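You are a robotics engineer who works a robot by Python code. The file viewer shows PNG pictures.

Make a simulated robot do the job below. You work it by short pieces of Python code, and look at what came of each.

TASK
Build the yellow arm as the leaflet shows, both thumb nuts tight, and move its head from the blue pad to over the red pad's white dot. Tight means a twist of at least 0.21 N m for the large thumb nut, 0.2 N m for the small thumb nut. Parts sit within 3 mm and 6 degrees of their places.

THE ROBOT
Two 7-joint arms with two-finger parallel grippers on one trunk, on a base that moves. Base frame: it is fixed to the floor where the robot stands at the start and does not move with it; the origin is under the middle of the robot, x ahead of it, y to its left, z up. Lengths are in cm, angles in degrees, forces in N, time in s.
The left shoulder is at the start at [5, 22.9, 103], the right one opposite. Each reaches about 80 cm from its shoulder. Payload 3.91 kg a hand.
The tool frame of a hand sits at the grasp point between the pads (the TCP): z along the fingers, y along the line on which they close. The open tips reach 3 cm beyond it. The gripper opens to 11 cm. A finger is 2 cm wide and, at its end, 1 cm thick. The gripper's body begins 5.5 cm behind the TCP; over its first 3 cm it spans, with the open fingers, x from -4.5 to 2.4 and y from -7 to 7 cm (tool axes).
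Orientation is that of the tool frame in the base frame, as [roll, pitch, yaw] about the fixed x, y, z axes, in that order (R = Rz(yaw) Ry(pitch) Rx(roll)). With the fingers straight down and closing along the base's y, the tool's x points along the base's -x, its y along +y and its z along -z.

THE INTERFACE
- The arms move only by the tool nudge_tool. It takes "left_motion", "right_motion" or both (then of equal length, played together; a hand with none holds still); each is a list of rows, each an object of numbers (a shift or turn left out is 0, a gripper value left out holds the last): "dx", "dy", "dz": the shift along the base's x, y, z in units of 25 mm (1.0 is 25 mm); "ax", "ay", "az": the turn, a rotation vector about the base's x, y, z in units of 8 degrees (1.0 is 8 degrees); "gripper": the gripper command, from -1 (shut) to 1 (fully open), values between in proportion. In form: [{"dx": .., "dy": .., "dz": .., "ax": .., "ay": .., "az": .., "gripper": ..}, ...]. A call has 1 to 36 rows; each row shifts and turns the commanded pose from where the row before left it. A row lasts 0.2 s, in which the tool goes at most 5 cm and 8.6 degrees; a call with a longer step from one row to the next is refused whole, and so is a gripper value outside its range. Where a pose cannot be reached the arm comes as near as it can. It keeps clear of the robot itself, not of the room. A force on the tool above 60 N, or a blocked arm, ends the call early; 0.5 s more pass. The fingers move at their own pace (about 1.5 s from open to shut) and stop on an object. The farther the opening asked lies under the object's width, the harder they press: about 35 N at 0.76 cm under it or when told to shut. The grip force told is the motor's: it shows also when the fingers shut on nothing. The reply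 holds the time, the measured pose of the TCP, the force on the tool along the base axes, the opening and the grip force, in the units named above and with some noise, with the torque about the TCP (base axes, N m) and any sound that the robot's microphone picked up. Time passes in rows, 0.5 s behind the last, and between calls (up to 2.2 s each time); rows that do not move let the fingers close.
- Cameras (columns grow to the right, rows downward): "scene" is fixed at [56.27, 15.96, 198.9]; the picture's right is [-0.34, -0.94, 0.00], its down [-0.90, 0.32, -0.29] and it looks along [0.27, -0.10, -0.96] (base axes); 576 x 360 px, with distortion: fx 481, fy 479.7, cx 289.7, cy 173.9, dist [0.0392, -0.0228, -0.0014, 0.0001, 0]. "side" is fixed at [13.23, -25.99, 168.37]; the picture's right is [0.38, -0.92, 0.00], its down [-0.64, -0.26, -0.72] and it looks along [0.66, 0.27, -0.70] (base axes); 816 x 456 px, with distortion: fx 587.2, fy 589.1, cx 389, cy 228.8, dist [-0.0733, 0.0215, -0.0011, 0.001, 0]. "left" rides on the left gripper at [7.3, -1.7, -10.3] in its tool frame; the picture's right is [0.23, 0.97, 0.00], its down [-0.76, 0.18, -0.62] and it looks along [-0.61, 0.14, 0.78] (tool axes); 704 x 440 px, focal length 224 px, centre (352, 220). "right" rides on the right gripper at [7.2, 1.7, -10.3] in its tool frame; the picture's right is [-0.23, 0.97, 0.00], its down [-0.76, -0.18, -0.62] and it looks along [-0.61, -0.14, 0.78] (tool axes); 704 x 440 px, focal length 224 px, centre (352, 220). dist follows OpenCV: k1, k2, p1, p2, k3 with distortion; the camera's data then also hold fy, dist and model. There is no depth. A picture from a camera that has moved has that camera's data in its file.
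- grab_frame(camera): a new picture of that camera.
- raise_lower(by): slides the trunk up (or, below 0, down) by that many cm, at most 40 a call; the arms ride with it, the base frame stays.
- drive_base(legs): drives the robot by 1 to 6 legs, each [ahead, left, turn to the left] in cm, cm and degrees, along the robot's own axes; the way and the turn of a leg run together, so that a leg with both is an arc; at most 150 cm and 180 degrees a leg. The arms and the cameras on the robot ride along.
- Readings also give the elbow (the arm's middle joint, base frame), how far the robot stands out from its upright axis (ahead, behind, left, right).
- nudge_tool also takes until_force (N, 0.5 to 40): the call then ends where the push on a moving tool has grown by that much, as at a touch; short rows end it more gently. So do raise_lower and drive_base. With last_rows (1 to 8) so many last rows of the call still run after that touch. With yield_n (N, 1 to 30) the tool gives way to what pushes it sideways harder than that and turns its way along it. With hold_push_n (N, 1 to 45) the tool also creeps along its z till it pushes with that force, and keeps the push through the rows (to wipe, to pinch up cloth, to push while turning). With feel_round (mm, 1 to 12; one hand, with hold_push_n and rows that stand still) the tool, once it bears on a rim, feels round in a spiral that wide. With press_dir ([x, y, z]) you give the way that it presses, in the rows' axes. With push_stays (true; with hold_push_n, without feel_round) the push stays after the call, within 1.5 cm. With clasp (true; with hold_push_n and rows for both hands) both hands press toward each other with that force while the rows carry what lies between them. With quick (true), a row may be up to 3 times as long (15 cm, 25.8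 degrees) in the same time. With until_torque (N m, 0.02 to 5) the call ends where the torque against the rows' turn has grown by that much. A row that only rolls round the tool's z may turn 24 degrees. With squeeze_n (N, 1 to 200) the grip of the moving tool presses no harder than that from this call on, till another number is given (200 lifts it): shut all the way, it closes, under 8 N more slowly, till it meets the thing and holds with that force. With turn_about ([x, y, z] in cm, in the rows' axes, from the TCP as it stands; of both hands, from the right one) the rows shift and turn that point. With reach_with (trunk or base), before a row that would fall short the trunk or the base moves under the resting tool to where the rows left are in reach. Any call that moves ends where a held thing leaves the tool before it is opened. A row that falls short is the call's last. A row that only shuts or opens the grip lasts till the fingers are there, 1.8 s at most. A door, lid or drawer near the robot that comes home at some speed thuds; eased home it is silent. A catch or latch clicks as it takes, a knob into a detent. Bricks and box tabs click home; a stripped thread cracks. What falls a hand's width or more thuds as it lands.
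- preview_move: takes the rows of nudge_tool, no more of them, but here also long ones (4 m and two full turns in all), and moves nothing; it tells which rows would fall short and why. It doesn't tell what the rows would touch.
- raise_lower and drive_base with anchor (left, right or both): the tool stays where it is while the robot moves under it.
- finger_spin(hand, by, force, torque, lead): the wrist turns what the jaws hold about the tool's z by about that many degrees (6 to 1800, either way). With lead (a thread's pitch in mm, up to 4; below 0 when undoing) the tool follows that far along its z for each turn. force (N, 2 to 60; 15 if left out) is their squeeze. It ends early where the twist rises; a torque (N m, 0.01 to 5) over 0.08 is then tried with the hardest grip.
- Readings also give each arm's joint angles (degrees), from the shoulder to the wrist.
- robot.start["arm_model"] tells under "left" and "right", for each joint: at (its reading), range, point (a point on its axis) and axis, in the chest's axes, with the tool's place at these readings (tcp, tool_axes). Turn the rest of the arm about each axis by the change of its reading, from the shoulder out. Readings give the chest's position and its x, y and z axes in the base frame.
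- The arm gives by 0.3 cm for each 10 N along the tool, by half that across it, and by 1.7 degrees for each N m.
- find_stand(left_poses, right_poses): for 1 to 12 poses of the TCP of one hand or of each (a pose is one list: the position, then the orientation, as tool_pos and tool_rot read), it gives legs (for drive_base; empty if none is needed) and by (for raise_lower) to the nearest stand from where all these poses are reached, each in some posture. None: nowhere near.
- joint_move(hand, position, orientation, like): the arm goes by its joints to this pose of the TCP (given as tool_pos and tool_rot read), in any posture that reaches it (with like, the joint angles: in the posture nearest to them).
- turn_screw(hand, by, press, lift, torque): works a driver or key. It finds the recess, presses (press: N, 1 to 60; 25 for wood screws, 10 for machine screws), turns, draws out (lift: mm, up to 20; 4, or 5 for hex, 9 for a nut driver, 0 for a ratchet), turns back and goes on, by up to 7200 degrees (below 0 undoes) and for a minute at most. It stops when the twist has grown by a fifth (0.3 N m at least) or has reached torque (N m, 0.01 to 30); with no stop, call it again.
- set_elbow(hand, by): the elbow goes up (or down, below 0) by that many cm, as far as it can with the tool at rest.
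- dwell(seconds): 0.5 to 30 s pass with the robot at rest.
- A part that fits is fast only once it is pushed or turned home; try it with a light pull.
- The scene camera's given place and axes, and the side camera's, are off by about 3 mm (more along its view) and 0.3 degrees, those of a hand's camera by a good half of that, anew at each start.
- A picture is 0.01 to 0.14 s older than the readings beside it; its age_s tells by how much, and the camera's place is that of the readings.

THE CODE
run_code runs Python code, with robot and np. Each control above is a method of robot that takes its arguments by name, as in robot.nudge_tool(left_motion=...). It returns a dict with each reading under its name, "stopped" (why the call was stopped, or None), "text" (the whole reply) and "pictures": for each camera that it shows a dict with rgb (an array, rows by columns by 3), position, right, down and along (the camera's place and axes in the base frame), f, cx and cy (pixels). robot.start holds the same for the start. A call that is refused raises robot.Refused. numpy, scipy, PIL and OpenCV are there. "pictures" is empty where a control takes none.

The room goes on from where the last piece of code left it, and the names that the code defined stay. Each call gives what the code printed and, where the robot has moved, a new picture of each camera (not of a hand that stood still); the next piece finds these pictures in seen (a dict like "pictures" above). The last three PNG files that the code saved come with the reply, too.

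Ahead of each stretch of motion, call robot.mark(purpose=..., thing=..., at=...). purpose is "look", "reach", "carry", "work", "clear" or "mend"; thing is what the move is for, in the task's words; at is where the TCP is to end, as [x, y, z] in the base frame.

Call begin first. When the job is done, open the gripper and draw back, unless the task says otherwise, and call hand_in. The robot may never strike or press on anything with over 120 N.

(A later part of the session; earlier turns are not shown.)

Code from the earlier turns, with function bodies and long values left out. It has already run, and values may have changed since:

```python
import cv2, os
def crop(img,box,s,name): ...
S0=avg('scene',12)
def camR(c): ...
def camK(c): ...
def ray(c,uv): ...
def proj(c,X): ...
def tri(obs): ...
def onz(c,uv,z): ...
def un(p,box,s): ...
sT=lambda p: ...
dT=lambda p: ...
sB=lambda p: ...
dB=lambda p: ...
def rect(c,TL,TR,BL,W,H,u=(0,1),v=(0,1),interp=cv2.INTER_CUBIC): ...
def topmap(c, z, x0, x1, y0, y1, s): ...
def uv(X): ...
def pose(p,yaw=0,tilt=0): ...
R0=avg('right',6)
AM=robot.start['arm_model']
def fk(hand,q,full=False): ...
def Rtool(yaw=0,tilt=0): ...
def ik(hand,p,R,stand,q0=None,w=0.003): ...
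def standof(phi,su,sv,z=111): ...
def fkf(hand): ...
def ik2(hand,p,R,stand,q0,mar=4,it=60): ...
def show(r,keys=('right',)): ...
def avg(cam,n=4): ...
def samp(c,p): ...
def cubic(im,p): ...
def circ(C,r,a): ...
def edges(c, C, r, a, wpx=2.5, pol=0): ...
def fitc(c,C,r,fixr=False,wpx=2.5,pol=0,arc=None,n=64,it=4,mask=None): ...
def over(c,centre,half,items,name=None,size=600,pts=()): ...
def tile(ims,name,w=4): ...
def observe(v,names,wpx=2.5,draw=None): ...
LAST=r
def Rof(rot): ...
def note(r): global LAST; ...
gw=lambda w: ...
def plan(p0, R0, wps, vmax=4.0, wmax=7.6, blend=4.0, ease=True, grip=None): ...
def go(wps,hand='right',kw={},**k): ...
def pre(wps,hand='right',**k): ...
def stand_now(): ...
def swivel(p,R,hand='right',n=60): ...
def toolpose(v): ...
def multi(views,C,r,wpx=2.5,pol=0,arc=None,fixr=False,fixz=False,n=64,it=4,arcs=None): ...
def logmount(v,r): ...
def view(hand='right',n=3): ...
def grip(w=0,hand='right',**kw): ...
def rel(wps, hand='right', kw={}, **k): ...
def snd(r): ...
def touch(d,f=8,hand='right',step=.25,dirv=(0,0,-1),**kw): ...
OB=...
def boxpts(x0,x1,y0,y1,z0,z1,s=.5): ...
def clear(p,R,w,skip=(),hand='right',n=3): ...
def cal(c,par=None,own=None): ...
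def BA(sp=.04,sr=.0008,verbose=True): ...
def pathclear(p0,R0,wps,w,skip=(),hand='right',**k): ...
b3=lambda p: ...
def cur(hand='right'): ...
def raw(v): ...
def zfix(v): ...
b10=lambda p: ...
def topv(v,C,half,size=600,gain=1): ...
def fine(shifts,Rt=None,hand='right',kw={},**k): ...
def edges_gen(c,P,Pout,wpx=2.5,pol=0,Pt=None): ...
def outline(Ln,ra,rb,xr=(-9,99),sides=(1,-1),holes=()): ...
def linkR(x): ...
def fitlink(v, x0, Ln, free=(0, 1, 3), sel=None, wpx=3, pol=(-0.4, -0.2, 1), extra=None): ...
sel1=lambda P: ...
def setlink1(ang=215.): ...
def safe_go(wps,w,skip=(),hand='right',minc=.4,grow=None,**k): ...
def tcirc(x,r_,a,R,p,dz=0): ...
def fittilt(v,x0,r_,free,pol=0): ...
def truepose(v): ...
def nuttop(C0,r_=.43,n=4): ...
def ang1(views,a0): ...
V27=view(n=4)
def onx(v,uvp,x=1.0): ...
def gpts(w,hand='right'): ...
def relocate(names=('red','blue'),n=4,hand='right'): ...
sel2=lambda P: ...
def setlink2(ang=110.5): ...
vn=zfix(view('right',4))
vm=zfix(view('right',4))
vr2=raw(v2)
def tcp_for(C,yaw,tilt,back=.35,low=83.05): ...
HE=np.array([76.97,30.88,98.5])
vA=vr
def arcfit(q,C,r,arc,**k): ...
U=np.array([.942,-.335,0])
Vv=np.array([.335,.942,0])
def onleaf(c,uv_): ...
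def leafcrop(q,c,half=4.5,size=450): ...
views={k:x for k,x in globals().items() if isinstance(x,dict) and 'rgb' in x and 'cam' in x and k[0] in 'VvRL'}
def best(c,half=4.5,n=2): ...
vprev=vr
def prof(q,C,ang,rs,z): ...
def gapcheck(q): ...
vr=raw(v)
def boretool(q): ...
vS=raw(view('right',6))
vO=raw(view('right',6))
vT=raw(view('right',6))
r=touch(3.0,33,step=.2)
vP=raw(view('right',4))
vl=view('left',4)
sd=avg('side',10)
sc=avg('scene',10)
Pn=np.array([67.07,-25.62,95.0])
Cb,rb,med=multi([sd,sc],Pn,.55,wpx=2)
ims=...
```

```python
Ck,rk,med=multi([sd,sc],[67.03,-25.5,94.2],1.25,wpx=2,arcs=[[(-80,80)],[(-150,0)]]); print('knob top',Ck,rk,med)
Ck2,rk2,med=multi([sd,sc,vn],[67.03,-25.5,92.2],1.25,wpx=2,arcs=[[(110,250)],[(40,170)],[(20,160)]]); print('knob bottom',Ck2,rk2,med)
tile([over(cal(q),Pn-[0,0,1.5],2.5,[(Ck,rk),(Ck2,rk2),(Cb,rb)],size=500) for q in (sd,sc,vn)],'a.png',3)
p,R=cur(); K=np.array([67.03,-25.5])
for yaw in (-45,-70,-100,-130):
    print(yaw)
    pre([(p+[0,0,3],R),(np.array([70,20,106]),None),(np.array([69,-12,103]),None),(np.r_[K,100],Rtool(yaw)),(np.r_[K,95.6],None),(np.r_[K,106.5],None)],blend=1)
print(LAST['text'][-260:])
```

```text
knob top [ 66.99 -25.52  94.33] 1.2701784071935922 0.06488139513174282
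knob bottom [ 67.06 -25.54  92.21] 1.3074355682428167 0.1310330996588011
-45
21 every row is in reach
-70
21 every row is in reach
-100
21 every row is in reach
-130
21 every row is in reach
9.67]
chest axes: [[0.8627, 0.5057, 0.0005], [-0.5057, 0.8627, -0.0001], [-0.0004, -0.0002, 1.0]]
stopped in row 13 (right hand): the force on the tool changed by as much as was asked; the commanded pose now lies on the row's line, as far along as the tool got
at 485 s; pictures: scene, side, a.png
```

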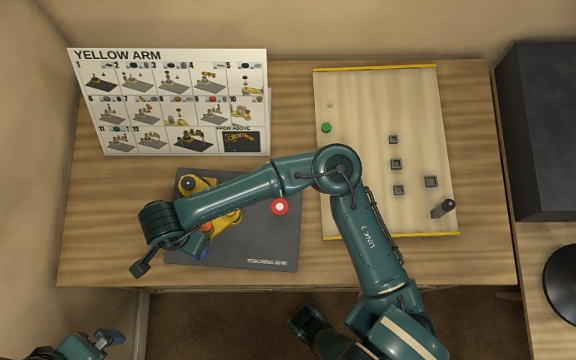

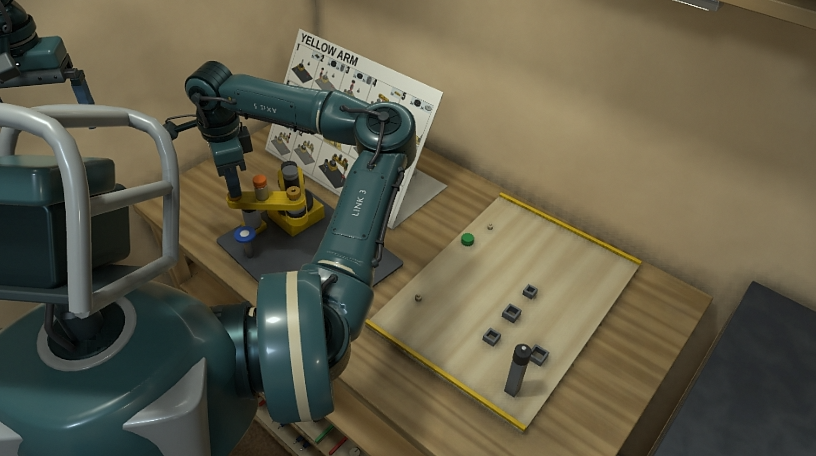

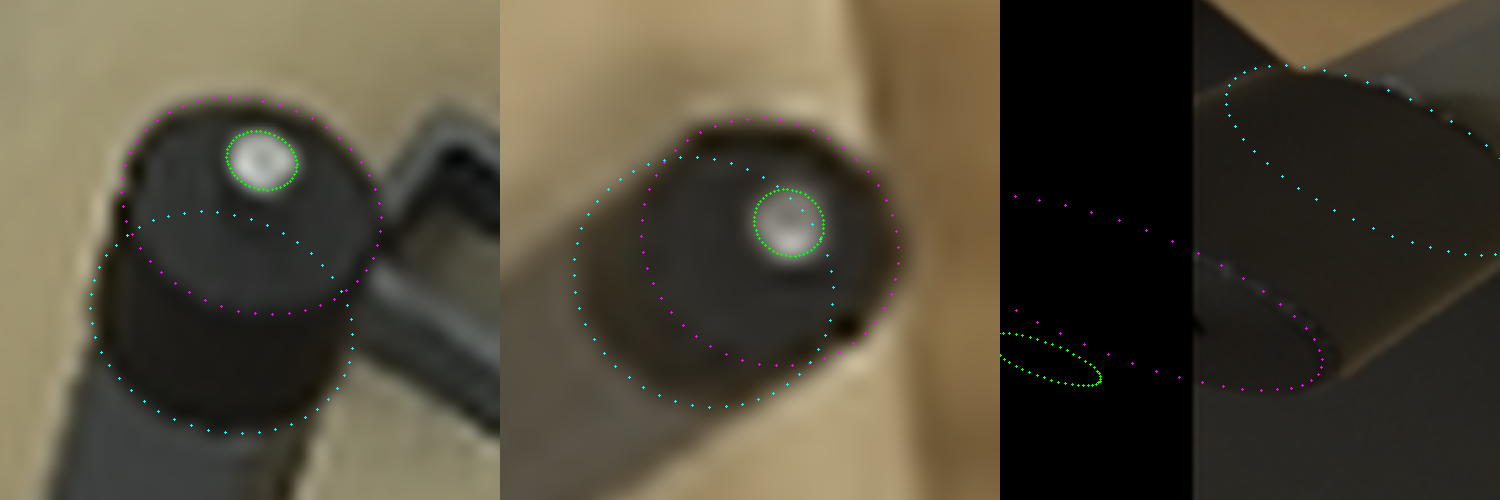

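```python
crop(vA['rgb'],(0,200,260,440),3.5,'a.png')
crop(vm['rgb'],(0,0,352,440),2,'b.png')
```

```text
at 485 s; pictures: a.png, b.png
```

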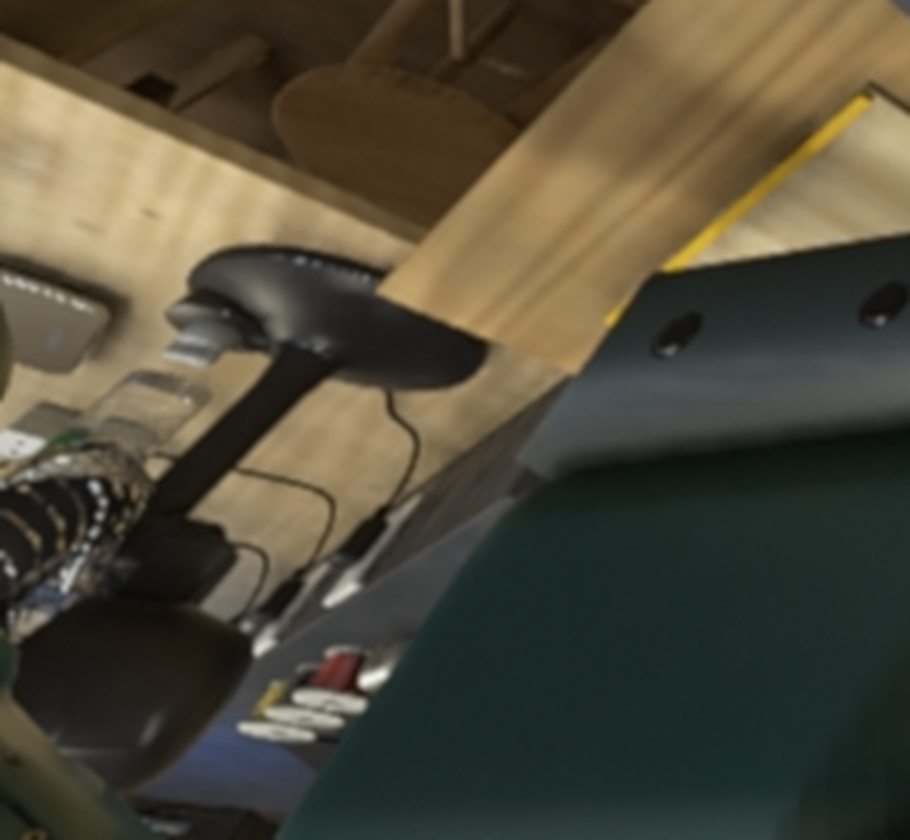

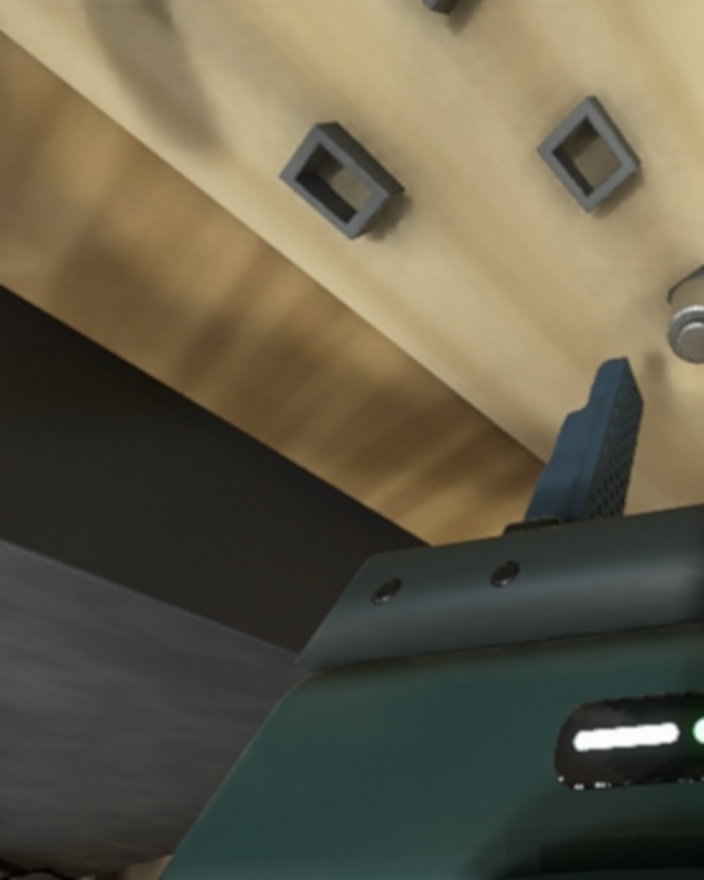

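```python
st=stand_now(); q=np.array([94.2,115.6,-94.1,130.1,-91.4,90.8,-120.2]); ELB=[]
for yaw in (-45,-80):
  q=np.array([94.2,115.6,-94.1,130.1,-91.4,90.8,-120.2-(yaw+15)])
  for z in (100,95.6,101,106.5):
    q,e_,el=ik2('right',np.r_[K,z],Rtool(yaw),st,q,mar=1); print(yaw,z,q.round(),round(e_,2),el.round(1),uv(el)); ELB.append(el)
print(np.array(AM['right']['range']))
FB=onz(cal(S0),(590,288),76); print('fan base approx',FB,uv(FB))
FH=np.r_[FB[:2],108]
cands=[]
for k,qv in views.items():
    try: cq=cal(qv)
    except Exception: continue
    if (FH-cq['position'])@cq['along']<=5: continue
    P=proj(cq,FH)[0]
    if -20<P[0]<724 and -20<P[1]<460: cands.append(k); print(k,P.round(),cq['position'].round())
```

```text
-45 100 [  97.  138.  -72.  124.  -81.  112. -118.] 0.0 [ 39.9 -31.8 107.7] [ 48.23 -16.59 107.66]
-45 95.6 [  99.  141.  -81.  126.  -87.  105. -119.] 0.0 [ 38.7 -31.3 106.5] [ 46.92 -16.6  106.54]
-45 101 [  97.  137.  -70.  123.  -80.  113. -117.] 0.01 [ 40.3 -31.9 107.9] [ 48.61 -16.56 107.86]
-45 106.5 [  85.  136.  -56.  118.  -71.  114. -118.] 0.0 [ 40.5 -31.8 112.8] [ 48.84 -16.43 112.8 ]
-80 100 [ 97. 138. -72. 124. -81. 112. -83.] 0.0 [ 39.9 -31.8 107.7] [ 48.23 -16.59 107.66]
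-80 95.6 [ 99. 141. -81. 126. -87. 105. -84.] 0.0 [ 38.7 -31.3 106.5] [ 46.91 -16.6  106.54]
-80 101 [ 97. 137. -70. 123. -80. 113. -82.] 0.01 [ 40.3 -31.9 107.9] [ 48.61 -16.56 107.86]
-80 106.5 [ 85. 136. -56. 118. -71. 114. -83.] 0.0 [ 40.5 -31.8 112.8] [ 48.84 -16.43 112.8 ]
[[ -66.  170.]
 [ -23.  147.]
 [-147.  147.]
 [   2.  144.]
 [-164.  164.]
 [-115.  115.]
 [-172.  172.]]
fan base approx [ 37.94 -55.99  76.  ] [ 54.49 -40.07  76.  ]
R0 [ 61. 261.] [ 25. -13. 128.]
V27 [570. 451.] [ 93.  27. 116.]
V31 [586. 453.] [ 86.  23. 115.]
V40 [589. 458.] [ 87.  23. 114.]
at 485 s; pictures: none, as the robot has not moved
```

```python
def wide(q,c,half,size=500,items=()):
    # re-aimed pinhole view toward c
    cq=cal(q); o=np.array(cq['position']); d=c-o; D=np.linalg.norm(d); d/=D; rt=np.cross(d,[0,0,1]); rt/=np.linalg.norm(rt); dn=np.cross(d,rt)
    g=np.linspace(-half,half,size); a,b=np.meshgrid(g,g); X=c+a[...,None]*rt+b[...,None]*dn; Xf=X.reshape(-1,3)
    P=proj(cq,Xf); P[(Xf-o)@cq['along']<=1]=-99; P=P.reshape(size,size,2).astype(np.float32)
    im=np.clip(cv2.remap(q['rgb'].astype(np.float32),P[...,0],P[...,1],cv2.INTER_LINEAR)*1.4,0,255).astype(np.uint8)
    for (X0,r0,col) in items:
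        w_=X0-o; s=D/(w_@d); u_=(w_@rt*s+half)/(2*half)*size; v_=(w_@dn*s+half)/(2*half)*size
        cv2.circle(im,(int(u_),int(v_)),max(2,int(r0*s/(2*half)*size)),col,1)
    return im
items=[(ELB[1],7,(255,0,255)),(ELB[3],7,(255,0,255)),(np.array([52.0,-32.3,109]),7,(0,255,0)),(FB,1,(0,255,255))]+[(np.r_[(54.5*U+vv_*Vv)[:2],110],.5,(255,255,0)) for vv_ in (-20,-25,-30,-35,-40)]
tile([wide(q,FH-[0,0,8],40,600,items) for q in (R0,V27,vA,vr2)],'a.png',2)
```

```text
at 485 s; pictures: a.png
```

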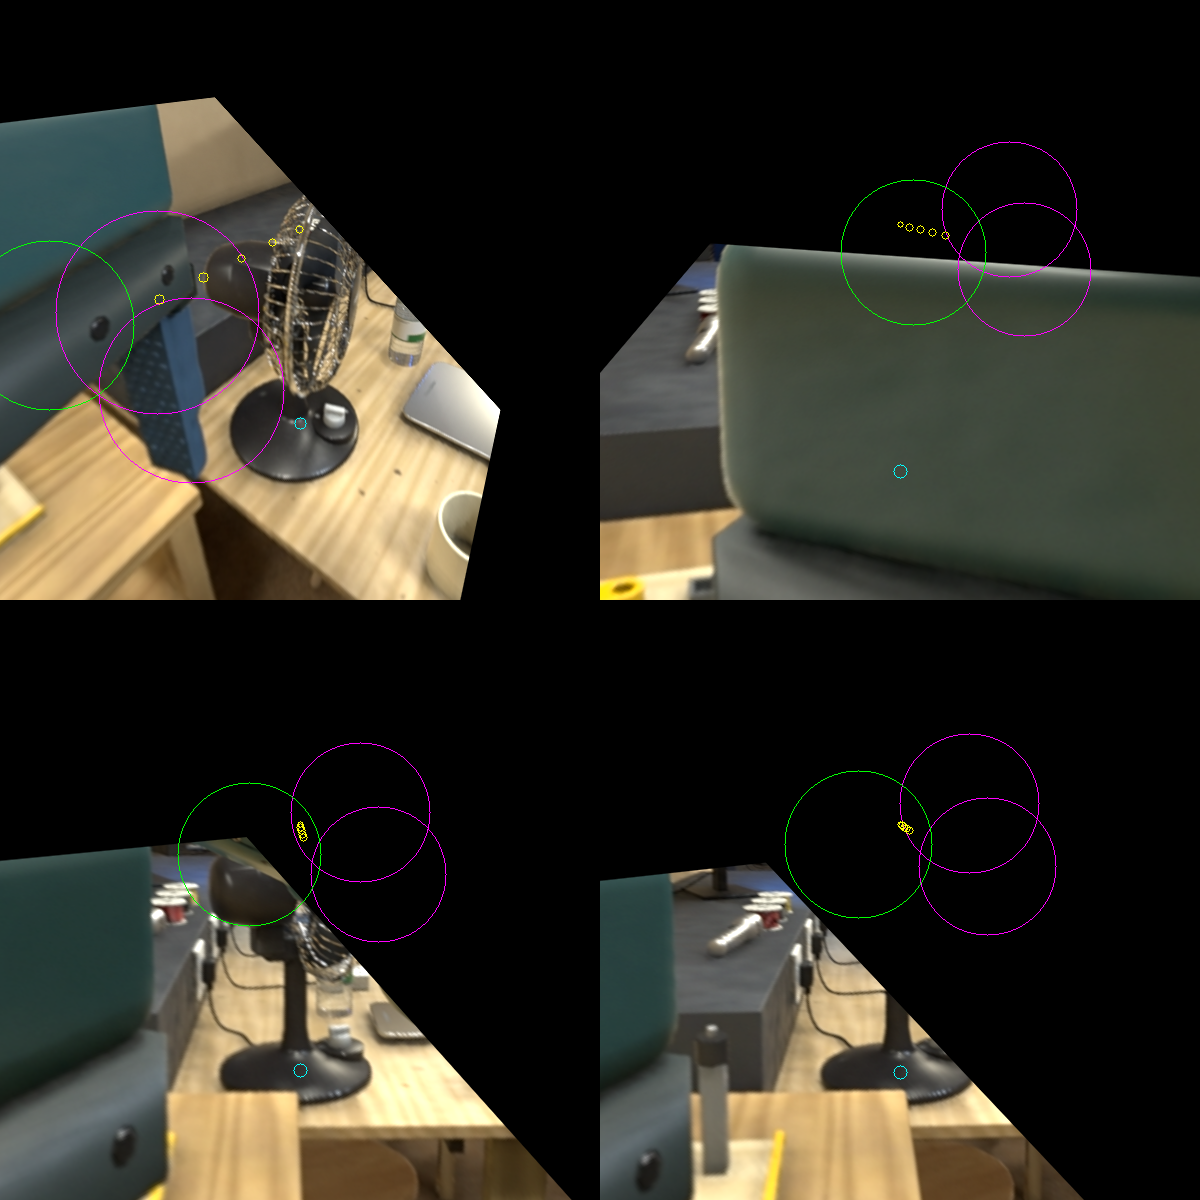

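```python
robot.mark(purpose='clear',thing='brass bush',at=[76.5,30,106])
OB['Abush']=(77.0,30.88,1.3,99.35); OB['pin']=(67.03,-25.52,1.3,94.3); OB['pinstud']=(67.03,-25.52,.35,95.05)
robot.mark(purpose='reach',thing='pin',at=[67.0,-25.5,95.6])
p,R=cur()
wps=[(p+[0,0,4],R),(np.array([72.5,18,106]),None),(np.array([72,-12,103]),None),(np.r_[K,102.0],Rtool(-50)),(np.r_[K,99.5],None)]
r=safe_go(wps,4.6,skip=('Abush',),minc=.1,grow=(2,4.8))
vp=zfix(view('right',4)); p,R=toolpose(vp); print(p)
sd=avg('side',6); sc=avg('scene',6); vl=view('left',4)
tile([over(cal(vp),Pn-[0,0,1.5],3,[(Ck,rk),(Ck2,rk2),(Cb,rb)],size=500)]+[over(cal(q),HE+[0,0,.5],2.5,[],size=500) for q in (sd,vl)],'a.png',3)
```

```text
[(0.4, 'finger', 'Amot2', 2), (0.6, 'finger', 'Amot2', 2)] every row is in reach
t=489.5 stopped=None | right pos=[66.86, -25.47, 99.31] rot=[179.9, 0.0, 130.3] F=[-0.5, 0.0, -0.4] M=[0.01, 0.04, -0.02] w=4.76 g=0.1 q=[84.5, 141.9, -70.5, 124.3, -77.1, 100.7, -115.4] el=[38.25, -31.24, 112.07]
[ 66.9  -25.57  99.32]
at 490 s; pictures: scene, right, side, a.png
```

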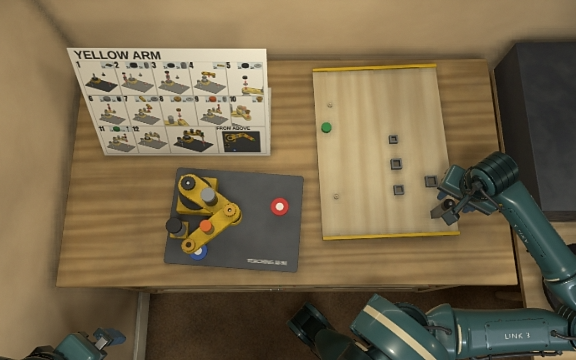

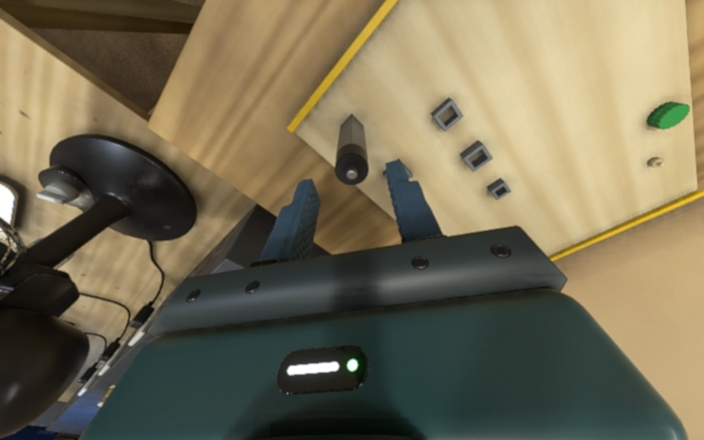

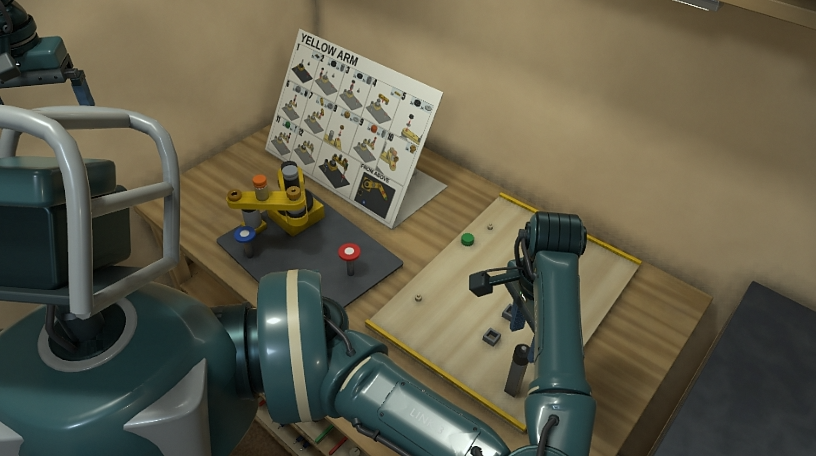

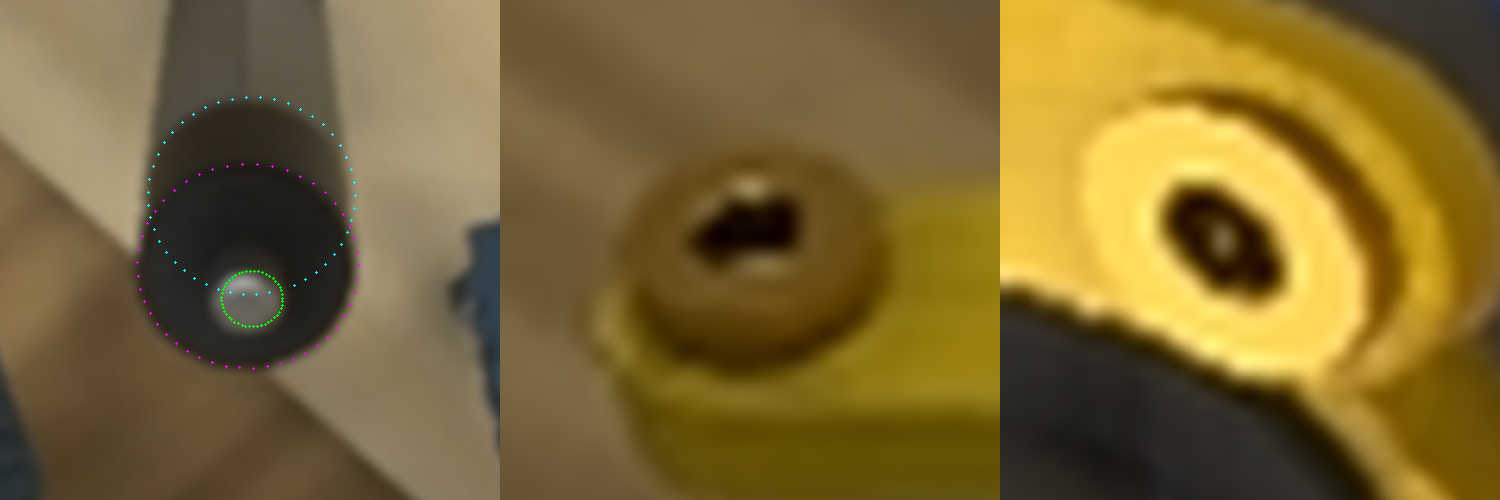

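```python
ft=fitc(cal(vp),Ck,1.27,wpx=2,arc=[(-140,40)]); fb=fitc(cal(vp),Ck2,1.28,wpx=2,arc=[(50,200)]); fs=fitc(cal(vp),Cb,.37,wpx=2); print(ft['C'],ft['r'],ft['inl'],fb['C'],fb['r'],fb['inl'],fs['C'],fs['r'])
Cb_,rb_,med=multi([sd,sc,vl],[77.0,30.88,99.3],.56); print('bush bore',Cb_,rb_,med)
d=np.r_[ft['C'][:2]-p[:2],0]*.7; print(d)
r=rel([d+[0,0,-1.5],d+[0,0,-3.7]],vmax=2.2)
vp2=zfix(view('right',4)); p,R=toolpose(vp2); print(p)
ft2=fitc(cal(vp2),ft['C'],1.27,wpx=3,arc=[(-140,40)]); fb2=fitc(cal(vp2),fb['C'],1.28,wpx=3,arc=[(50,200)]); fs2=fitc(cal(vp2),fs['C'],.37,wpx=3)
for f in (ft2,fb2,fs2): print(f['C'],round(f['r'],2),round(f['inl'],2),R.T@(f['C']-p))
over(cal(vp2),Pn-[0,0,1.5],3,[(f['C'],f['r']) for f in (ft2,fb2,fs2)],'a.png',size=600)
```

```text
[ 66.96 -25.55  94.33] 1.2665384623534202 1.0 [ 67.02 -25.63  92.21] 1.3214722618201473 0.8148148148148148 [ 67.   -25.58  95.02] 0.36944848630348265
bush bore [76.88 30.77 99.32] 0.5447469973256739 0.14350999078000448
[0.04 0.02 0.  ]
t=490.7 stopped=None | right pos=[67.04, -25.58, 95.56] rot=[-180.0, -0.1, 130.3] F=[-0.6, 0.5, 0.4] M=[0.04, 0.0, 0.02] w=4.76 g=0.0 q=[85.4, 142.7, -78.6, 125.9, -81.9, 94.9, -115.9] el=[37.69, -30.98, 111.91]
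[ 67.13 -25.54  95.56]
[ 67.12 -25.5   94.33] 1.28 1.0 [0.03 0.02 1.24]
[ 67.16 -25.57  92.21] 1.31 0.81 [-0.05  0.01  3.35]
[ 67.17 -25.56  95.02] 0.39 0.89 [-0.04  0.02  0.54]
at 491 s; pictures: scene, right, side, a.png
```

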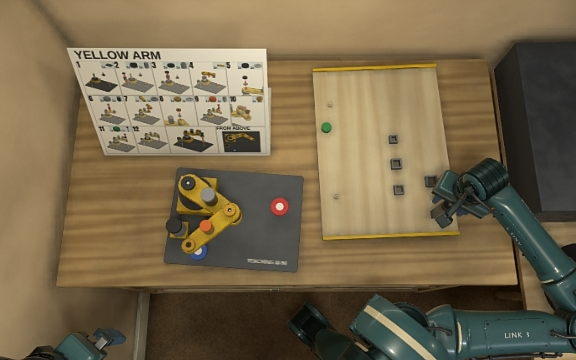

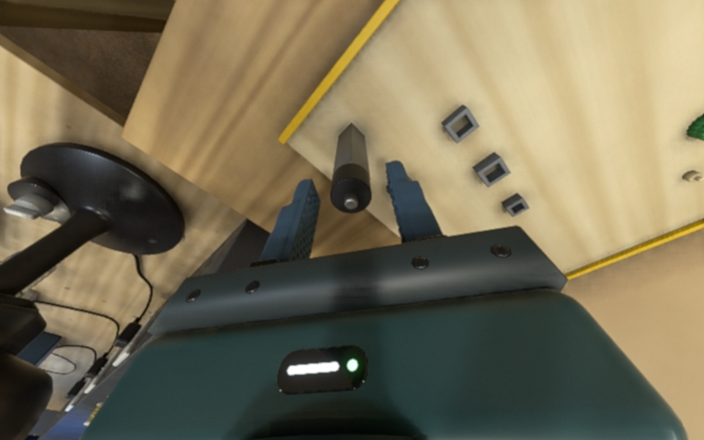

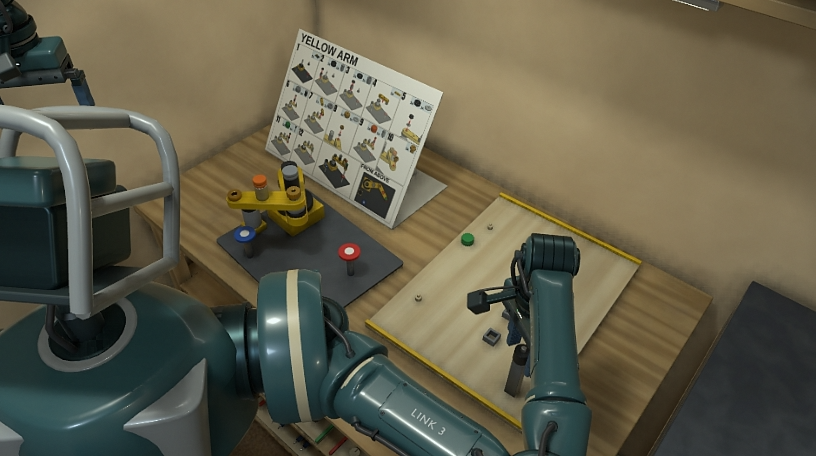

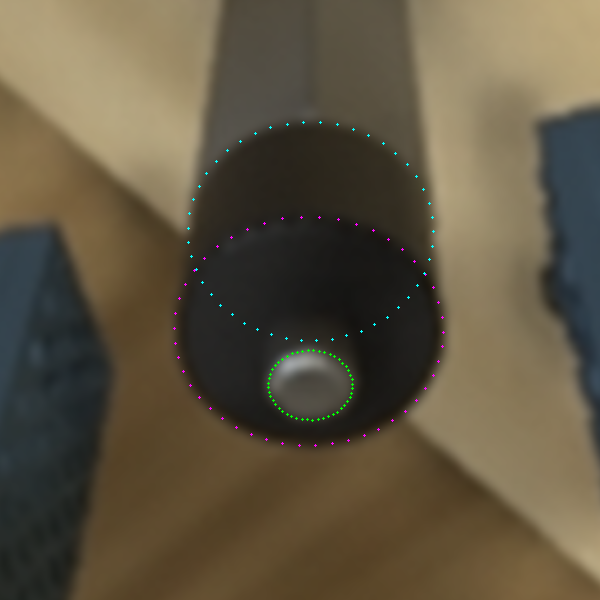

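```python
r=grip(0); snd(r)
vg=zfix(view('right',4)); p,R=toolpose(vg); print(p); RG=R.copy()
fs3=fitc(cal(vg),fs2['C'],.38,wpx=2); print(R.T@(fs3['C']-p),fs3['inl'])
p,R=cur(); HB=np.array([76.92,30.83,99.32])
wps=[(p+[0,0,12.3],R),(np.array([78,-13,110.5]),None),(np.array([77,10,113.5]),None),(np.array([73.8,24,114.3]),None),(np.r_[HB[:2],114.0],Rtool(-50))]
pre(wps,blend=2.0)
rows=plan(p,R,wps,blend=2.0); X=p+np.cumsum([[r_['dx'],r_['dy'],r_['dz']] for r_ in rows],0)*2.5; print(X.round(2))
```

```text
t=491.5 stopped=None | right pos=[67.05, -25.58, 95.57] rot=[180.0, -0.1, 129.7] F=[-0.4, 0.0, 0.3] M=[-0.01, -0.04, 0.0] w=2.44 g=35.6 q=[85.4, 142.7, -78.5, 125.9, -81.8, 94.8, -115.3] el=[37.69, -30.98, 111.91]
[ 67.11 -25.57  95.53]
[-0.01  0.01  0.5 ] 1.0
20 right hand would fall short: row 18, 19, 20 (row 18: joint 2 at its end (1 is at the shoulder); short by 2.3 cm and 0.0 degrees; another posture of the arm reaches the last pose; with reach_with the robot looks for a place from which the rows are in reach)
[[ 67.08 -25.58  97.71]
 [ 67.08 -25.58 101.67]
 [ 67.08 -25.58 105.63]
 [ 68.63 -23.8  108.21]
 [ 71.19 -20.84 108.83]
 [ 73.76 -17.89 109.46]
 [ 76.32 -14.93 110.09]
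 [ 77.92 -11.46 110.7 ]
 [ 77.76  -7.53 111.21]
 [ 77.59  -3.6  111.73]
 [ 77.42   0.32 112.24]
 [ 77.25   4.25 112.75]
 [ 77.08   8.18 113.26]
 [ 76.52  12.08 113.62]
 [ 75.64  15.94 113.84]
 [ 74.76  19.79 114.06]
 [ 74.1   23.68 114.25]
 [ 75.36  27.41 114.15]
 [ 76.43  29.75 114.05]
 [ 76.92  30.83 114.  ]]
at 492 s; pictures: scene, right, side
```

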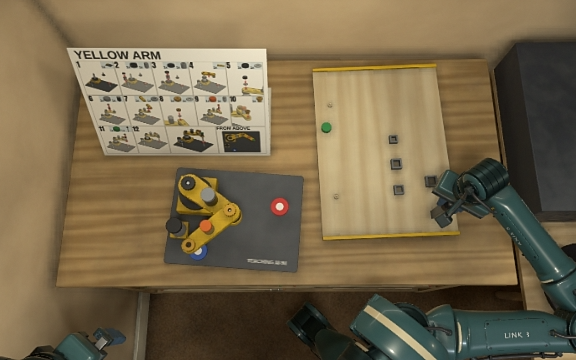

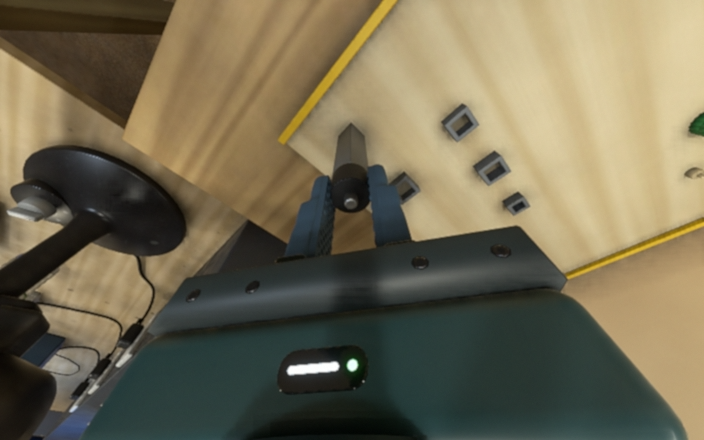

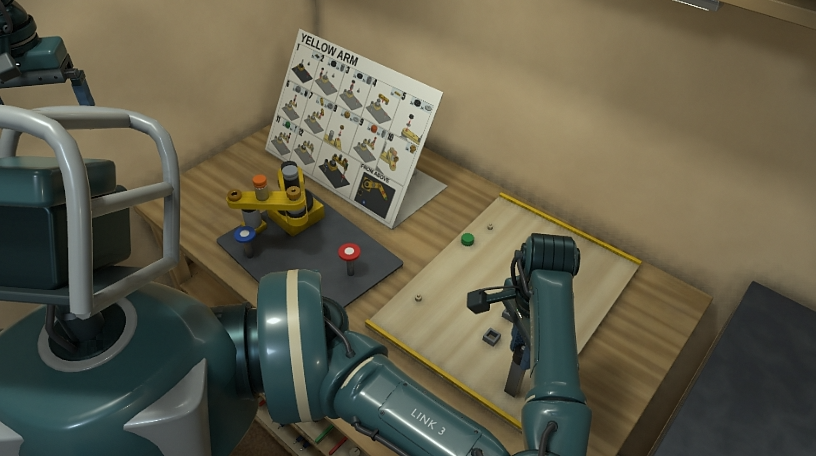

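```python
p,R=cur()
cands={
'A':[(p+[0,0,12.0],R),(np.array([77,-15,105]),None),(np.array([76,5,104]),None),(np.array([72.5,21,110]),None),(np.array([73.2,28,114.3]),None),(np.r_[HB[:2],113.8],Rtool(-50))],
'B':[(p+[0,0,12.0],R),(np.array([80,-17,106]),None),(np.array([80,3,106]),None),(np.array([73,20,110]),None),(np.array([73.2,28,114.3]),None),(np.r_[HB[:2],113.8],Rtool(-50))],
'C':[(p+[0,0,12.0],R),(np.array([84,-17,108]),None),(np.array([86,3,113]),None),(np.array([80,20,117]),None),(np.r_[HB[:2],117],Rtool(-50)),(np.r_[HB[:2],113.8],None)],
'D':[(p+[0,0,12.0],R),(np.array([72,-17,104]),None),(np.array([73,3,102]),None),(np.array([72,24,104]),None),(np.array([72.8,28,114.3]),None),(np.r_[HB[:2],113.8],Rtool(-50))],
}
for k,w_ in cands.items():
    print(k,end=' '); pre(w_,blend=2.0)
swivel(np.r_[HB[:2],113.8],Rtool(-50))
```

```text
A 21 every row is in reach
B 22 right hand would fall short: row 20, 21, 22 (row 20: joint 2 at its end (1 is at the shoulder); short by 3.2 cm and 0.0 degrees; another posture of the arm reaches the last pose; with reach_with the robot looks for a place from which the rows are in reach)
C 23 right hand would fall short: row 20, 21 (row 20: joint 2 at its end (1 is at the shoulder); short by 2.3 cm and 0.0 degrees; another posture of the arm reaches the last pose; with reach_with the robot looks for a place from which the rows are in reach)
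D 22 every row is in reach
   [ 110.   22.  -76.   79.  106. -114.  143.] [ 70.62  28.87 120.11]
   [ 139.   18. -122.   79.  137.  -90.  128.] [ 64.59  24.84 131.48]
   [ 151.    7. -144.   79.  158.  -81.  114.] [ 57.88  25.17 135.76]
   [110.  22. -76.  79. -74. 114. -37.] [ 70.62  28.88 120.1 ]
   [117.  23. -87.  79. -67. 108. -40.] [ 70.    27.48 123.  ]
   [ 128.   22. -103.   79.  -56.   99.  -45.] [ 68.12  25.87 127.15]
   [ 135.   20. -115.   79.  -48.   93.  -49.] [ 66.09  25.13 129.91]
   [ 151.    7. -145.   79.  -21.   81.  -67.] [ 57.74  25.2  135.81]
at 492 s; pictures: scene, side
```

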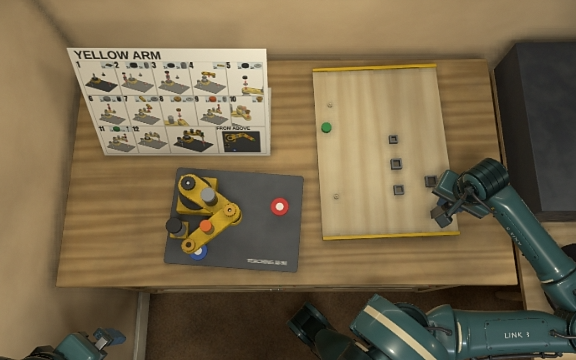

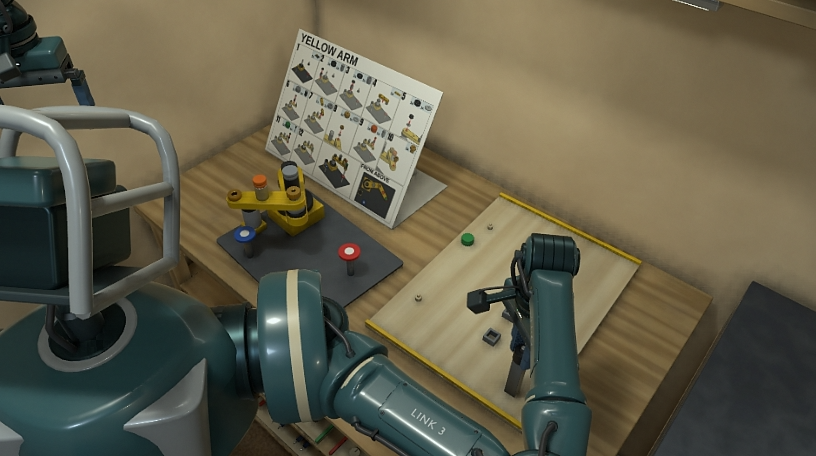

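```python
robot.mark(purpose='carry',thing='pin',at=[76.9,30.8,102.7])
OB.pop('pin'); OB.pop('pinstud'); OB['hold4']=(67.1,-25.55,1.4,92.2)
r=rel([[0,0,10.8]],vmax=2.2)
vq=raw(view('right',4)); pq,Rq=toolpose(vq); print(pq)
fs3=fitc(cal(vq),pq+Rq@np.array([0,0,.5]),.38,wpx=2); print(Rq.T@(fs3['C']-pq),fs3['inl'])
sd=avg('side',6); sc=avg('scene',6)
axis=np.array([pq+Rq@np.array([0,0,z]) for z in np.arange(3.35,13.4,1)])
tile([over(cal(q),pq-[0,0,9],8,[axis],size=500) for q in (vq,sd,sc)],'a.png',3)
```

```text
t=493.4 stopped=None | right pos=[66.97, -25.45, 106.45] rot=[180.0, -0.1, 129.7] F=[0.1, -0.2, 0.1] M=[0.0, 0.01, 0.03] w=2.44 g=35.4 q=[81.1, 139.0, -57.3, 119.0, -70.0, 109.6, -113.8] el=[39.34, -31.54, 114.74]
[ 67.03 -25.36 106.32]
[-0.    0.01  0.5 ] 1.0
at 493 s; pictures: scene, right, side, a.png
```

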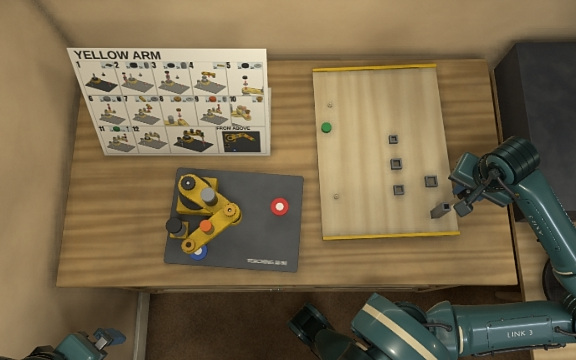

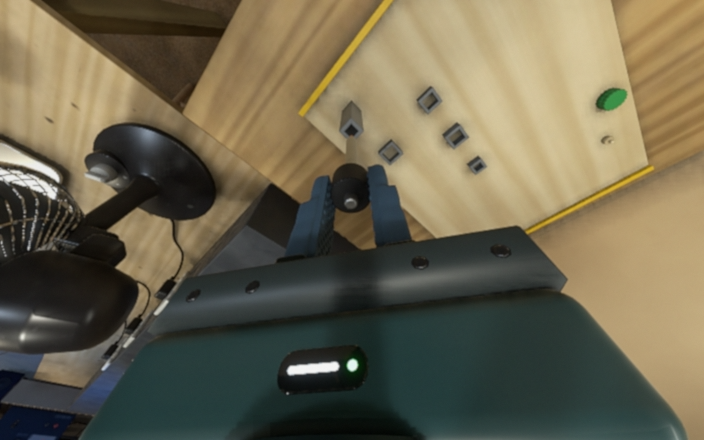

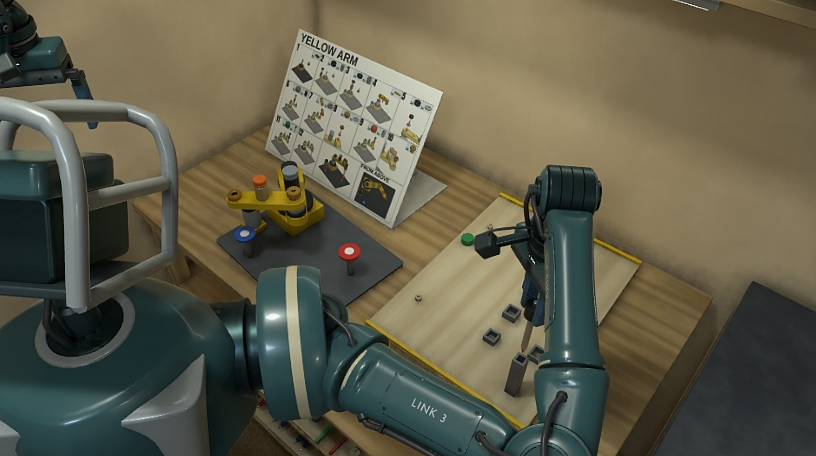

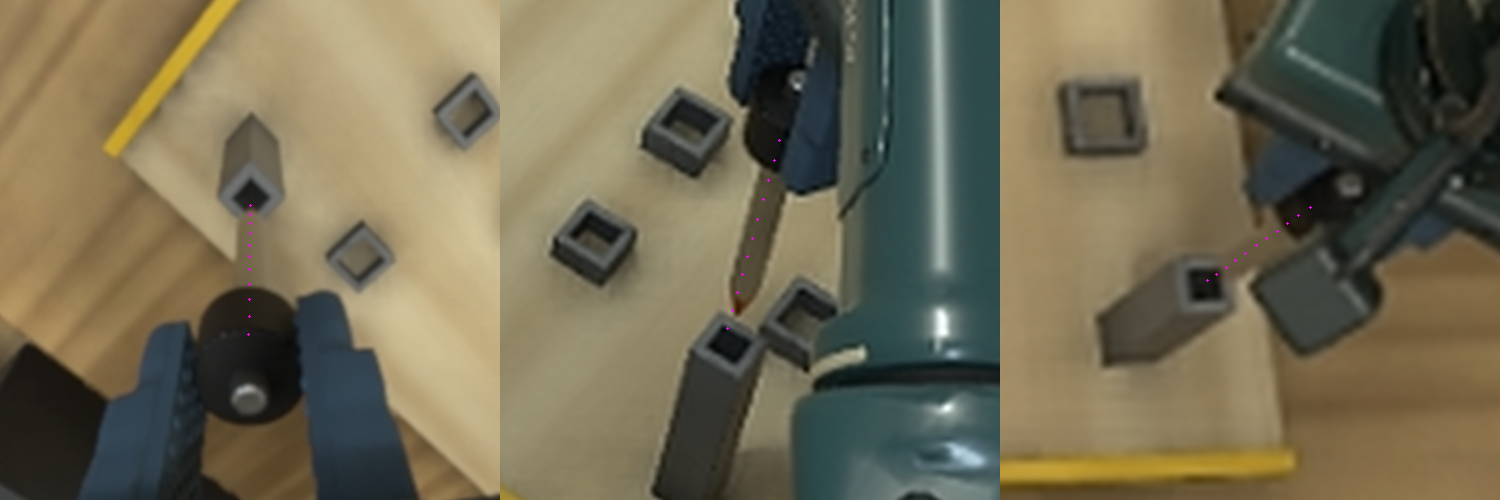

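```python
p,R=cur()
wps=[(np.array([71,-20,106.4]),None),(np.array([74.5,2,103.5]),None),(np.array([72.3,21,107]),None),(np.array([72.9,28.3,114.2]),None),(np.r_[HB[:2],113.6],Rtool(-50))]
rows=plan(p,R,wps,blend=3.0); X=p+np.cumsum([[r_['dx'],r_['dy'],r_['dz']] for r_ in rows],0)*2.5
Xd=np.concatenate([np.linspace(a,b,5) for a,b in zip(np.r_[[p],X[:-1]],X)]); out=[]
for k,(x,y,r_,z) in OB.items():
    a=np.hypot(Xd[:,0]-x,Xd[:,1]-y)-r_-.45; b=Xd[:,2]-12.5-z; out.append((round(float(np.min(np.where((a>0)&(b>0),np.hypot(a,b),np.maximum(a,b)))),1),k))
print(sorted(out)[:5])
assert sorted(out)[0][0]>1.0
r=safe_go(wps,2.5,minc=1,blend=3.0)
vq=raw(view('right',6)); pq,Rq=toolpose(vq); print(pq)
sd=avg('side',8); sc=avg('scene',6); vl=view('left',6)
axis=np.array([pq+Rq@np.array([0,0,z]) for z in np.arange(3.45,12.5,1)])
tile([over(cal(q),HB+[0,0,3],5,[axis,(HB,.56)],size=500) for q in (vq,sd,vl)]+[over(cal(q),HB+[0,0,1],2.5,[],size=500) for q in (vq,sd,vl)],'a.png',3)
```

```text
[(1.7, 'Abush'), (1.7, 'hold4'), (2.7, 'A2_7'), (2.7, 'A2_8'), (2.8, 'A2_6')]
[(4.7, 'finger', 'Amot2', 13), (4.7, 'finger', 'Amot2', 13)] every row is in reach
t=497.6 stopped=None | right pos=[77.17, 30.42, 113.72] rot=[180.0, -0.1, 130.2] F=[0.4, -0.6, -1.0] M=[-0.02, 0.01, 0.01] w=2.44 g=34.7 q=[119.2, 24.3, -91.4, 80.3, -65.0, 104.5, -40.9] el=[74.79, 1.54, 124.16]
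[ 77.17  30.5  113.6 ]
at 498 s; pictures: scene, right, side, a.png
```

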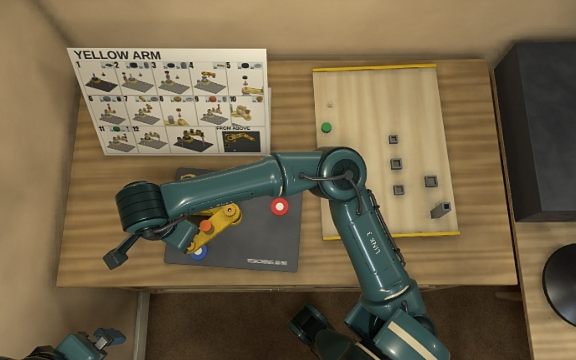

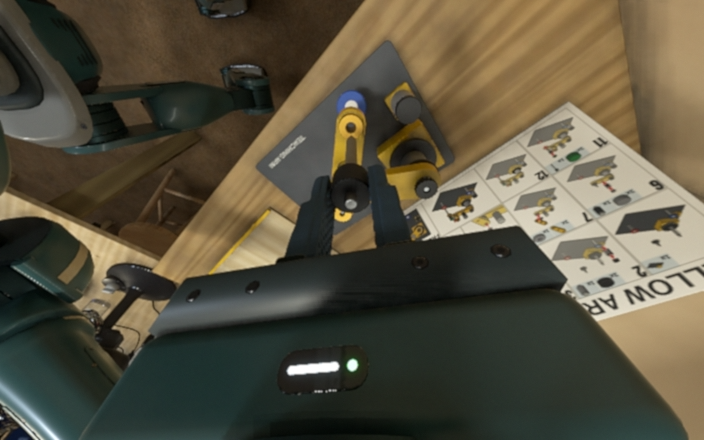

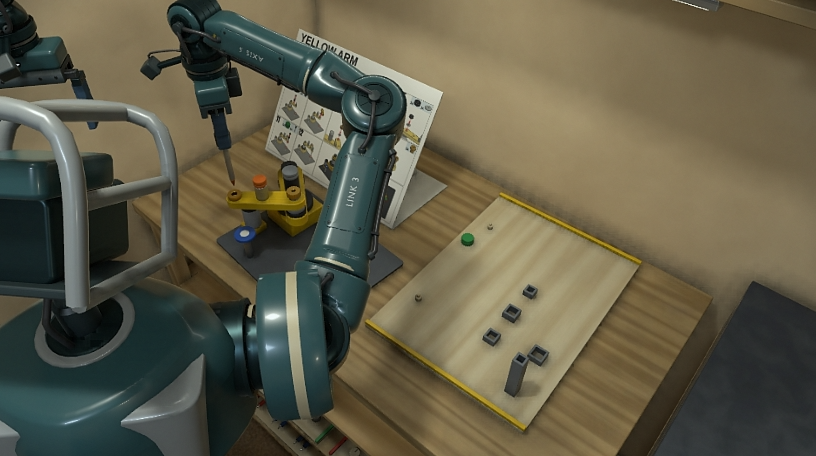

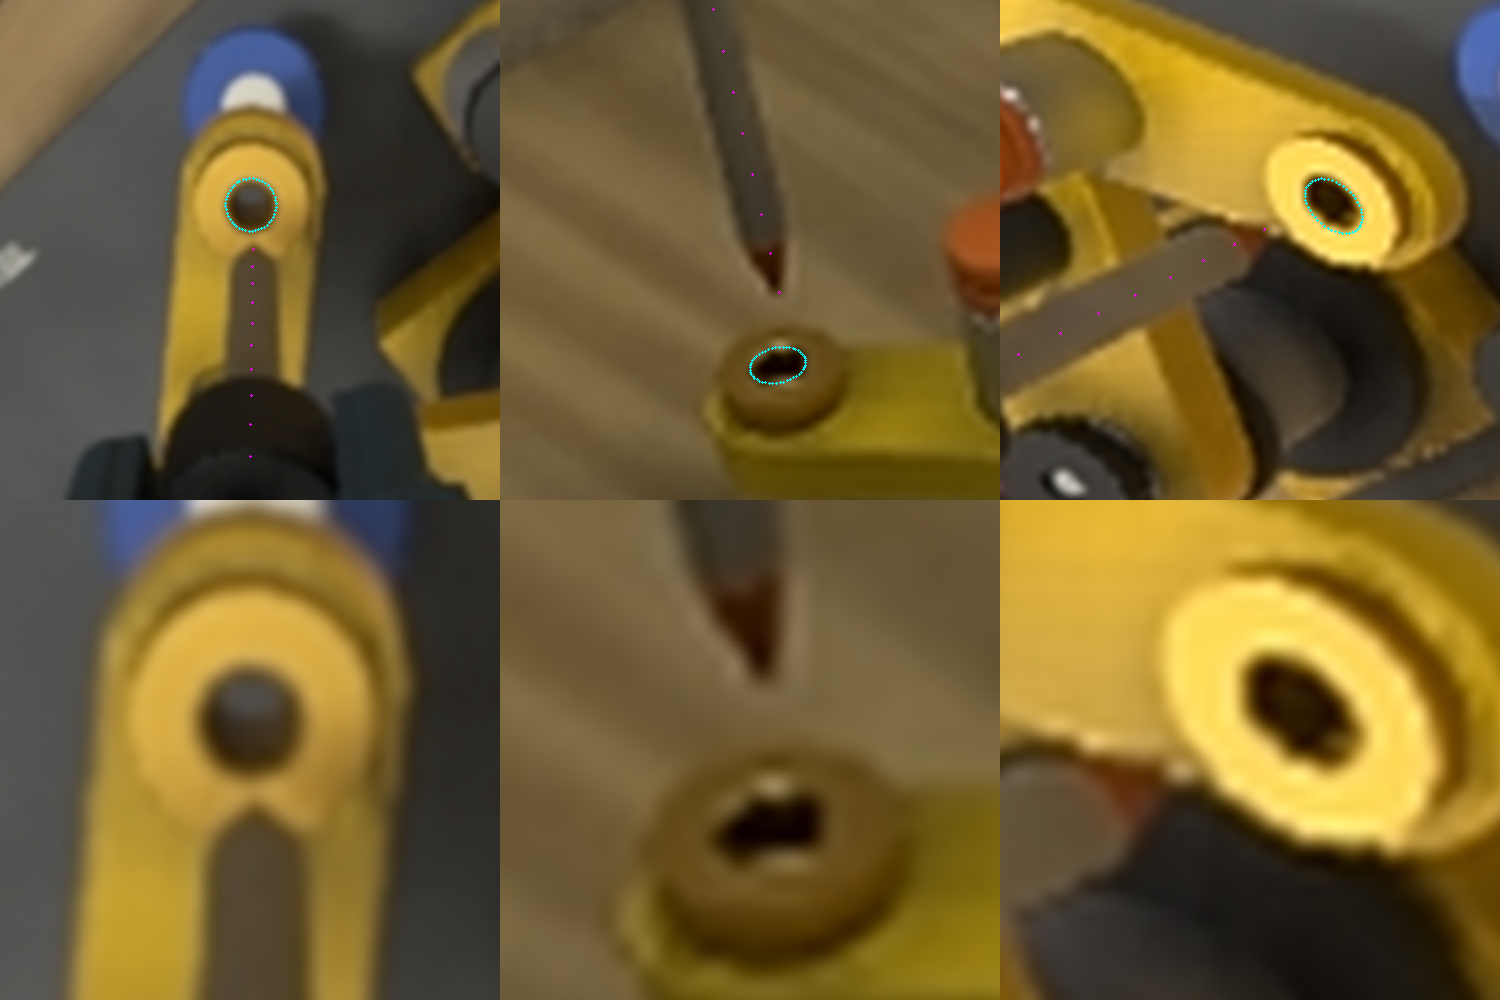

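```python
h=fitc(cal(vq),HB,.56,wpx=2); print('bore R',h['C'],h['r'],h['inl'])
TIP=np.array([0,0,12.45]); tip=pq+Rq@TIP; need=h['C'][:2]-tip[:2]; print('tip',tip,'need',need)
d=np.r_[need*.8,0]
r=rel([d+[0,0,-.9],d+[0,0,-1.6]],vmax=1.2)
vq=raw(view('right',6)); pq,Rq=toolpose(vq); print(pq)
sd=avg('side',8); vl=view('left',6)
h=fitc(cal(vq),HB,.56,wpx=2.5,arc=[(20,250)]); print('bore R',h['C'],h['r'],h['inl']); tip=pq+Rq@TIP; print('tip',tip,'need',h['C'][:2]-tip[:2])
axis=np.array([pq+Rq@np.array([0,0,z]) for z in np.arange(3.45,12.5,.5)])
tile([over(cal(q),HB+[0,0,1],2.5,[axis,(HB,.56)],size=500) for q in (vq,sd,vl)],'a.png',3)
```

```text
bore R [76.93 30.82 99.32] 0.5510493232944402 1.0
tip [ 77.14  30.52 101.15] need [-0.21  0.29]
t=498.5 stopped=None | right pos=[76.84, 30.64, 112.16] rot=[179.9, -0.1, 130.1] F=[-0.8, 0.5, -0.2] M=[0.01, 0.01, 0.01] w=2.44 g=34.7 q=[117.8, 24.8, -91.8, 82.5, -65.8, 102.7, -39.6] el=[75.11, 1.58, 123.63]
[ 76.74  30.66 112.17]
bore R [76.83 30.7  99.32] 0.5644597236116142 0.9512195121951219
tip [76.72 30.68 99.72] need [0.11 0.03]
at 499 s; pictures: scene, right, side, a.png
```

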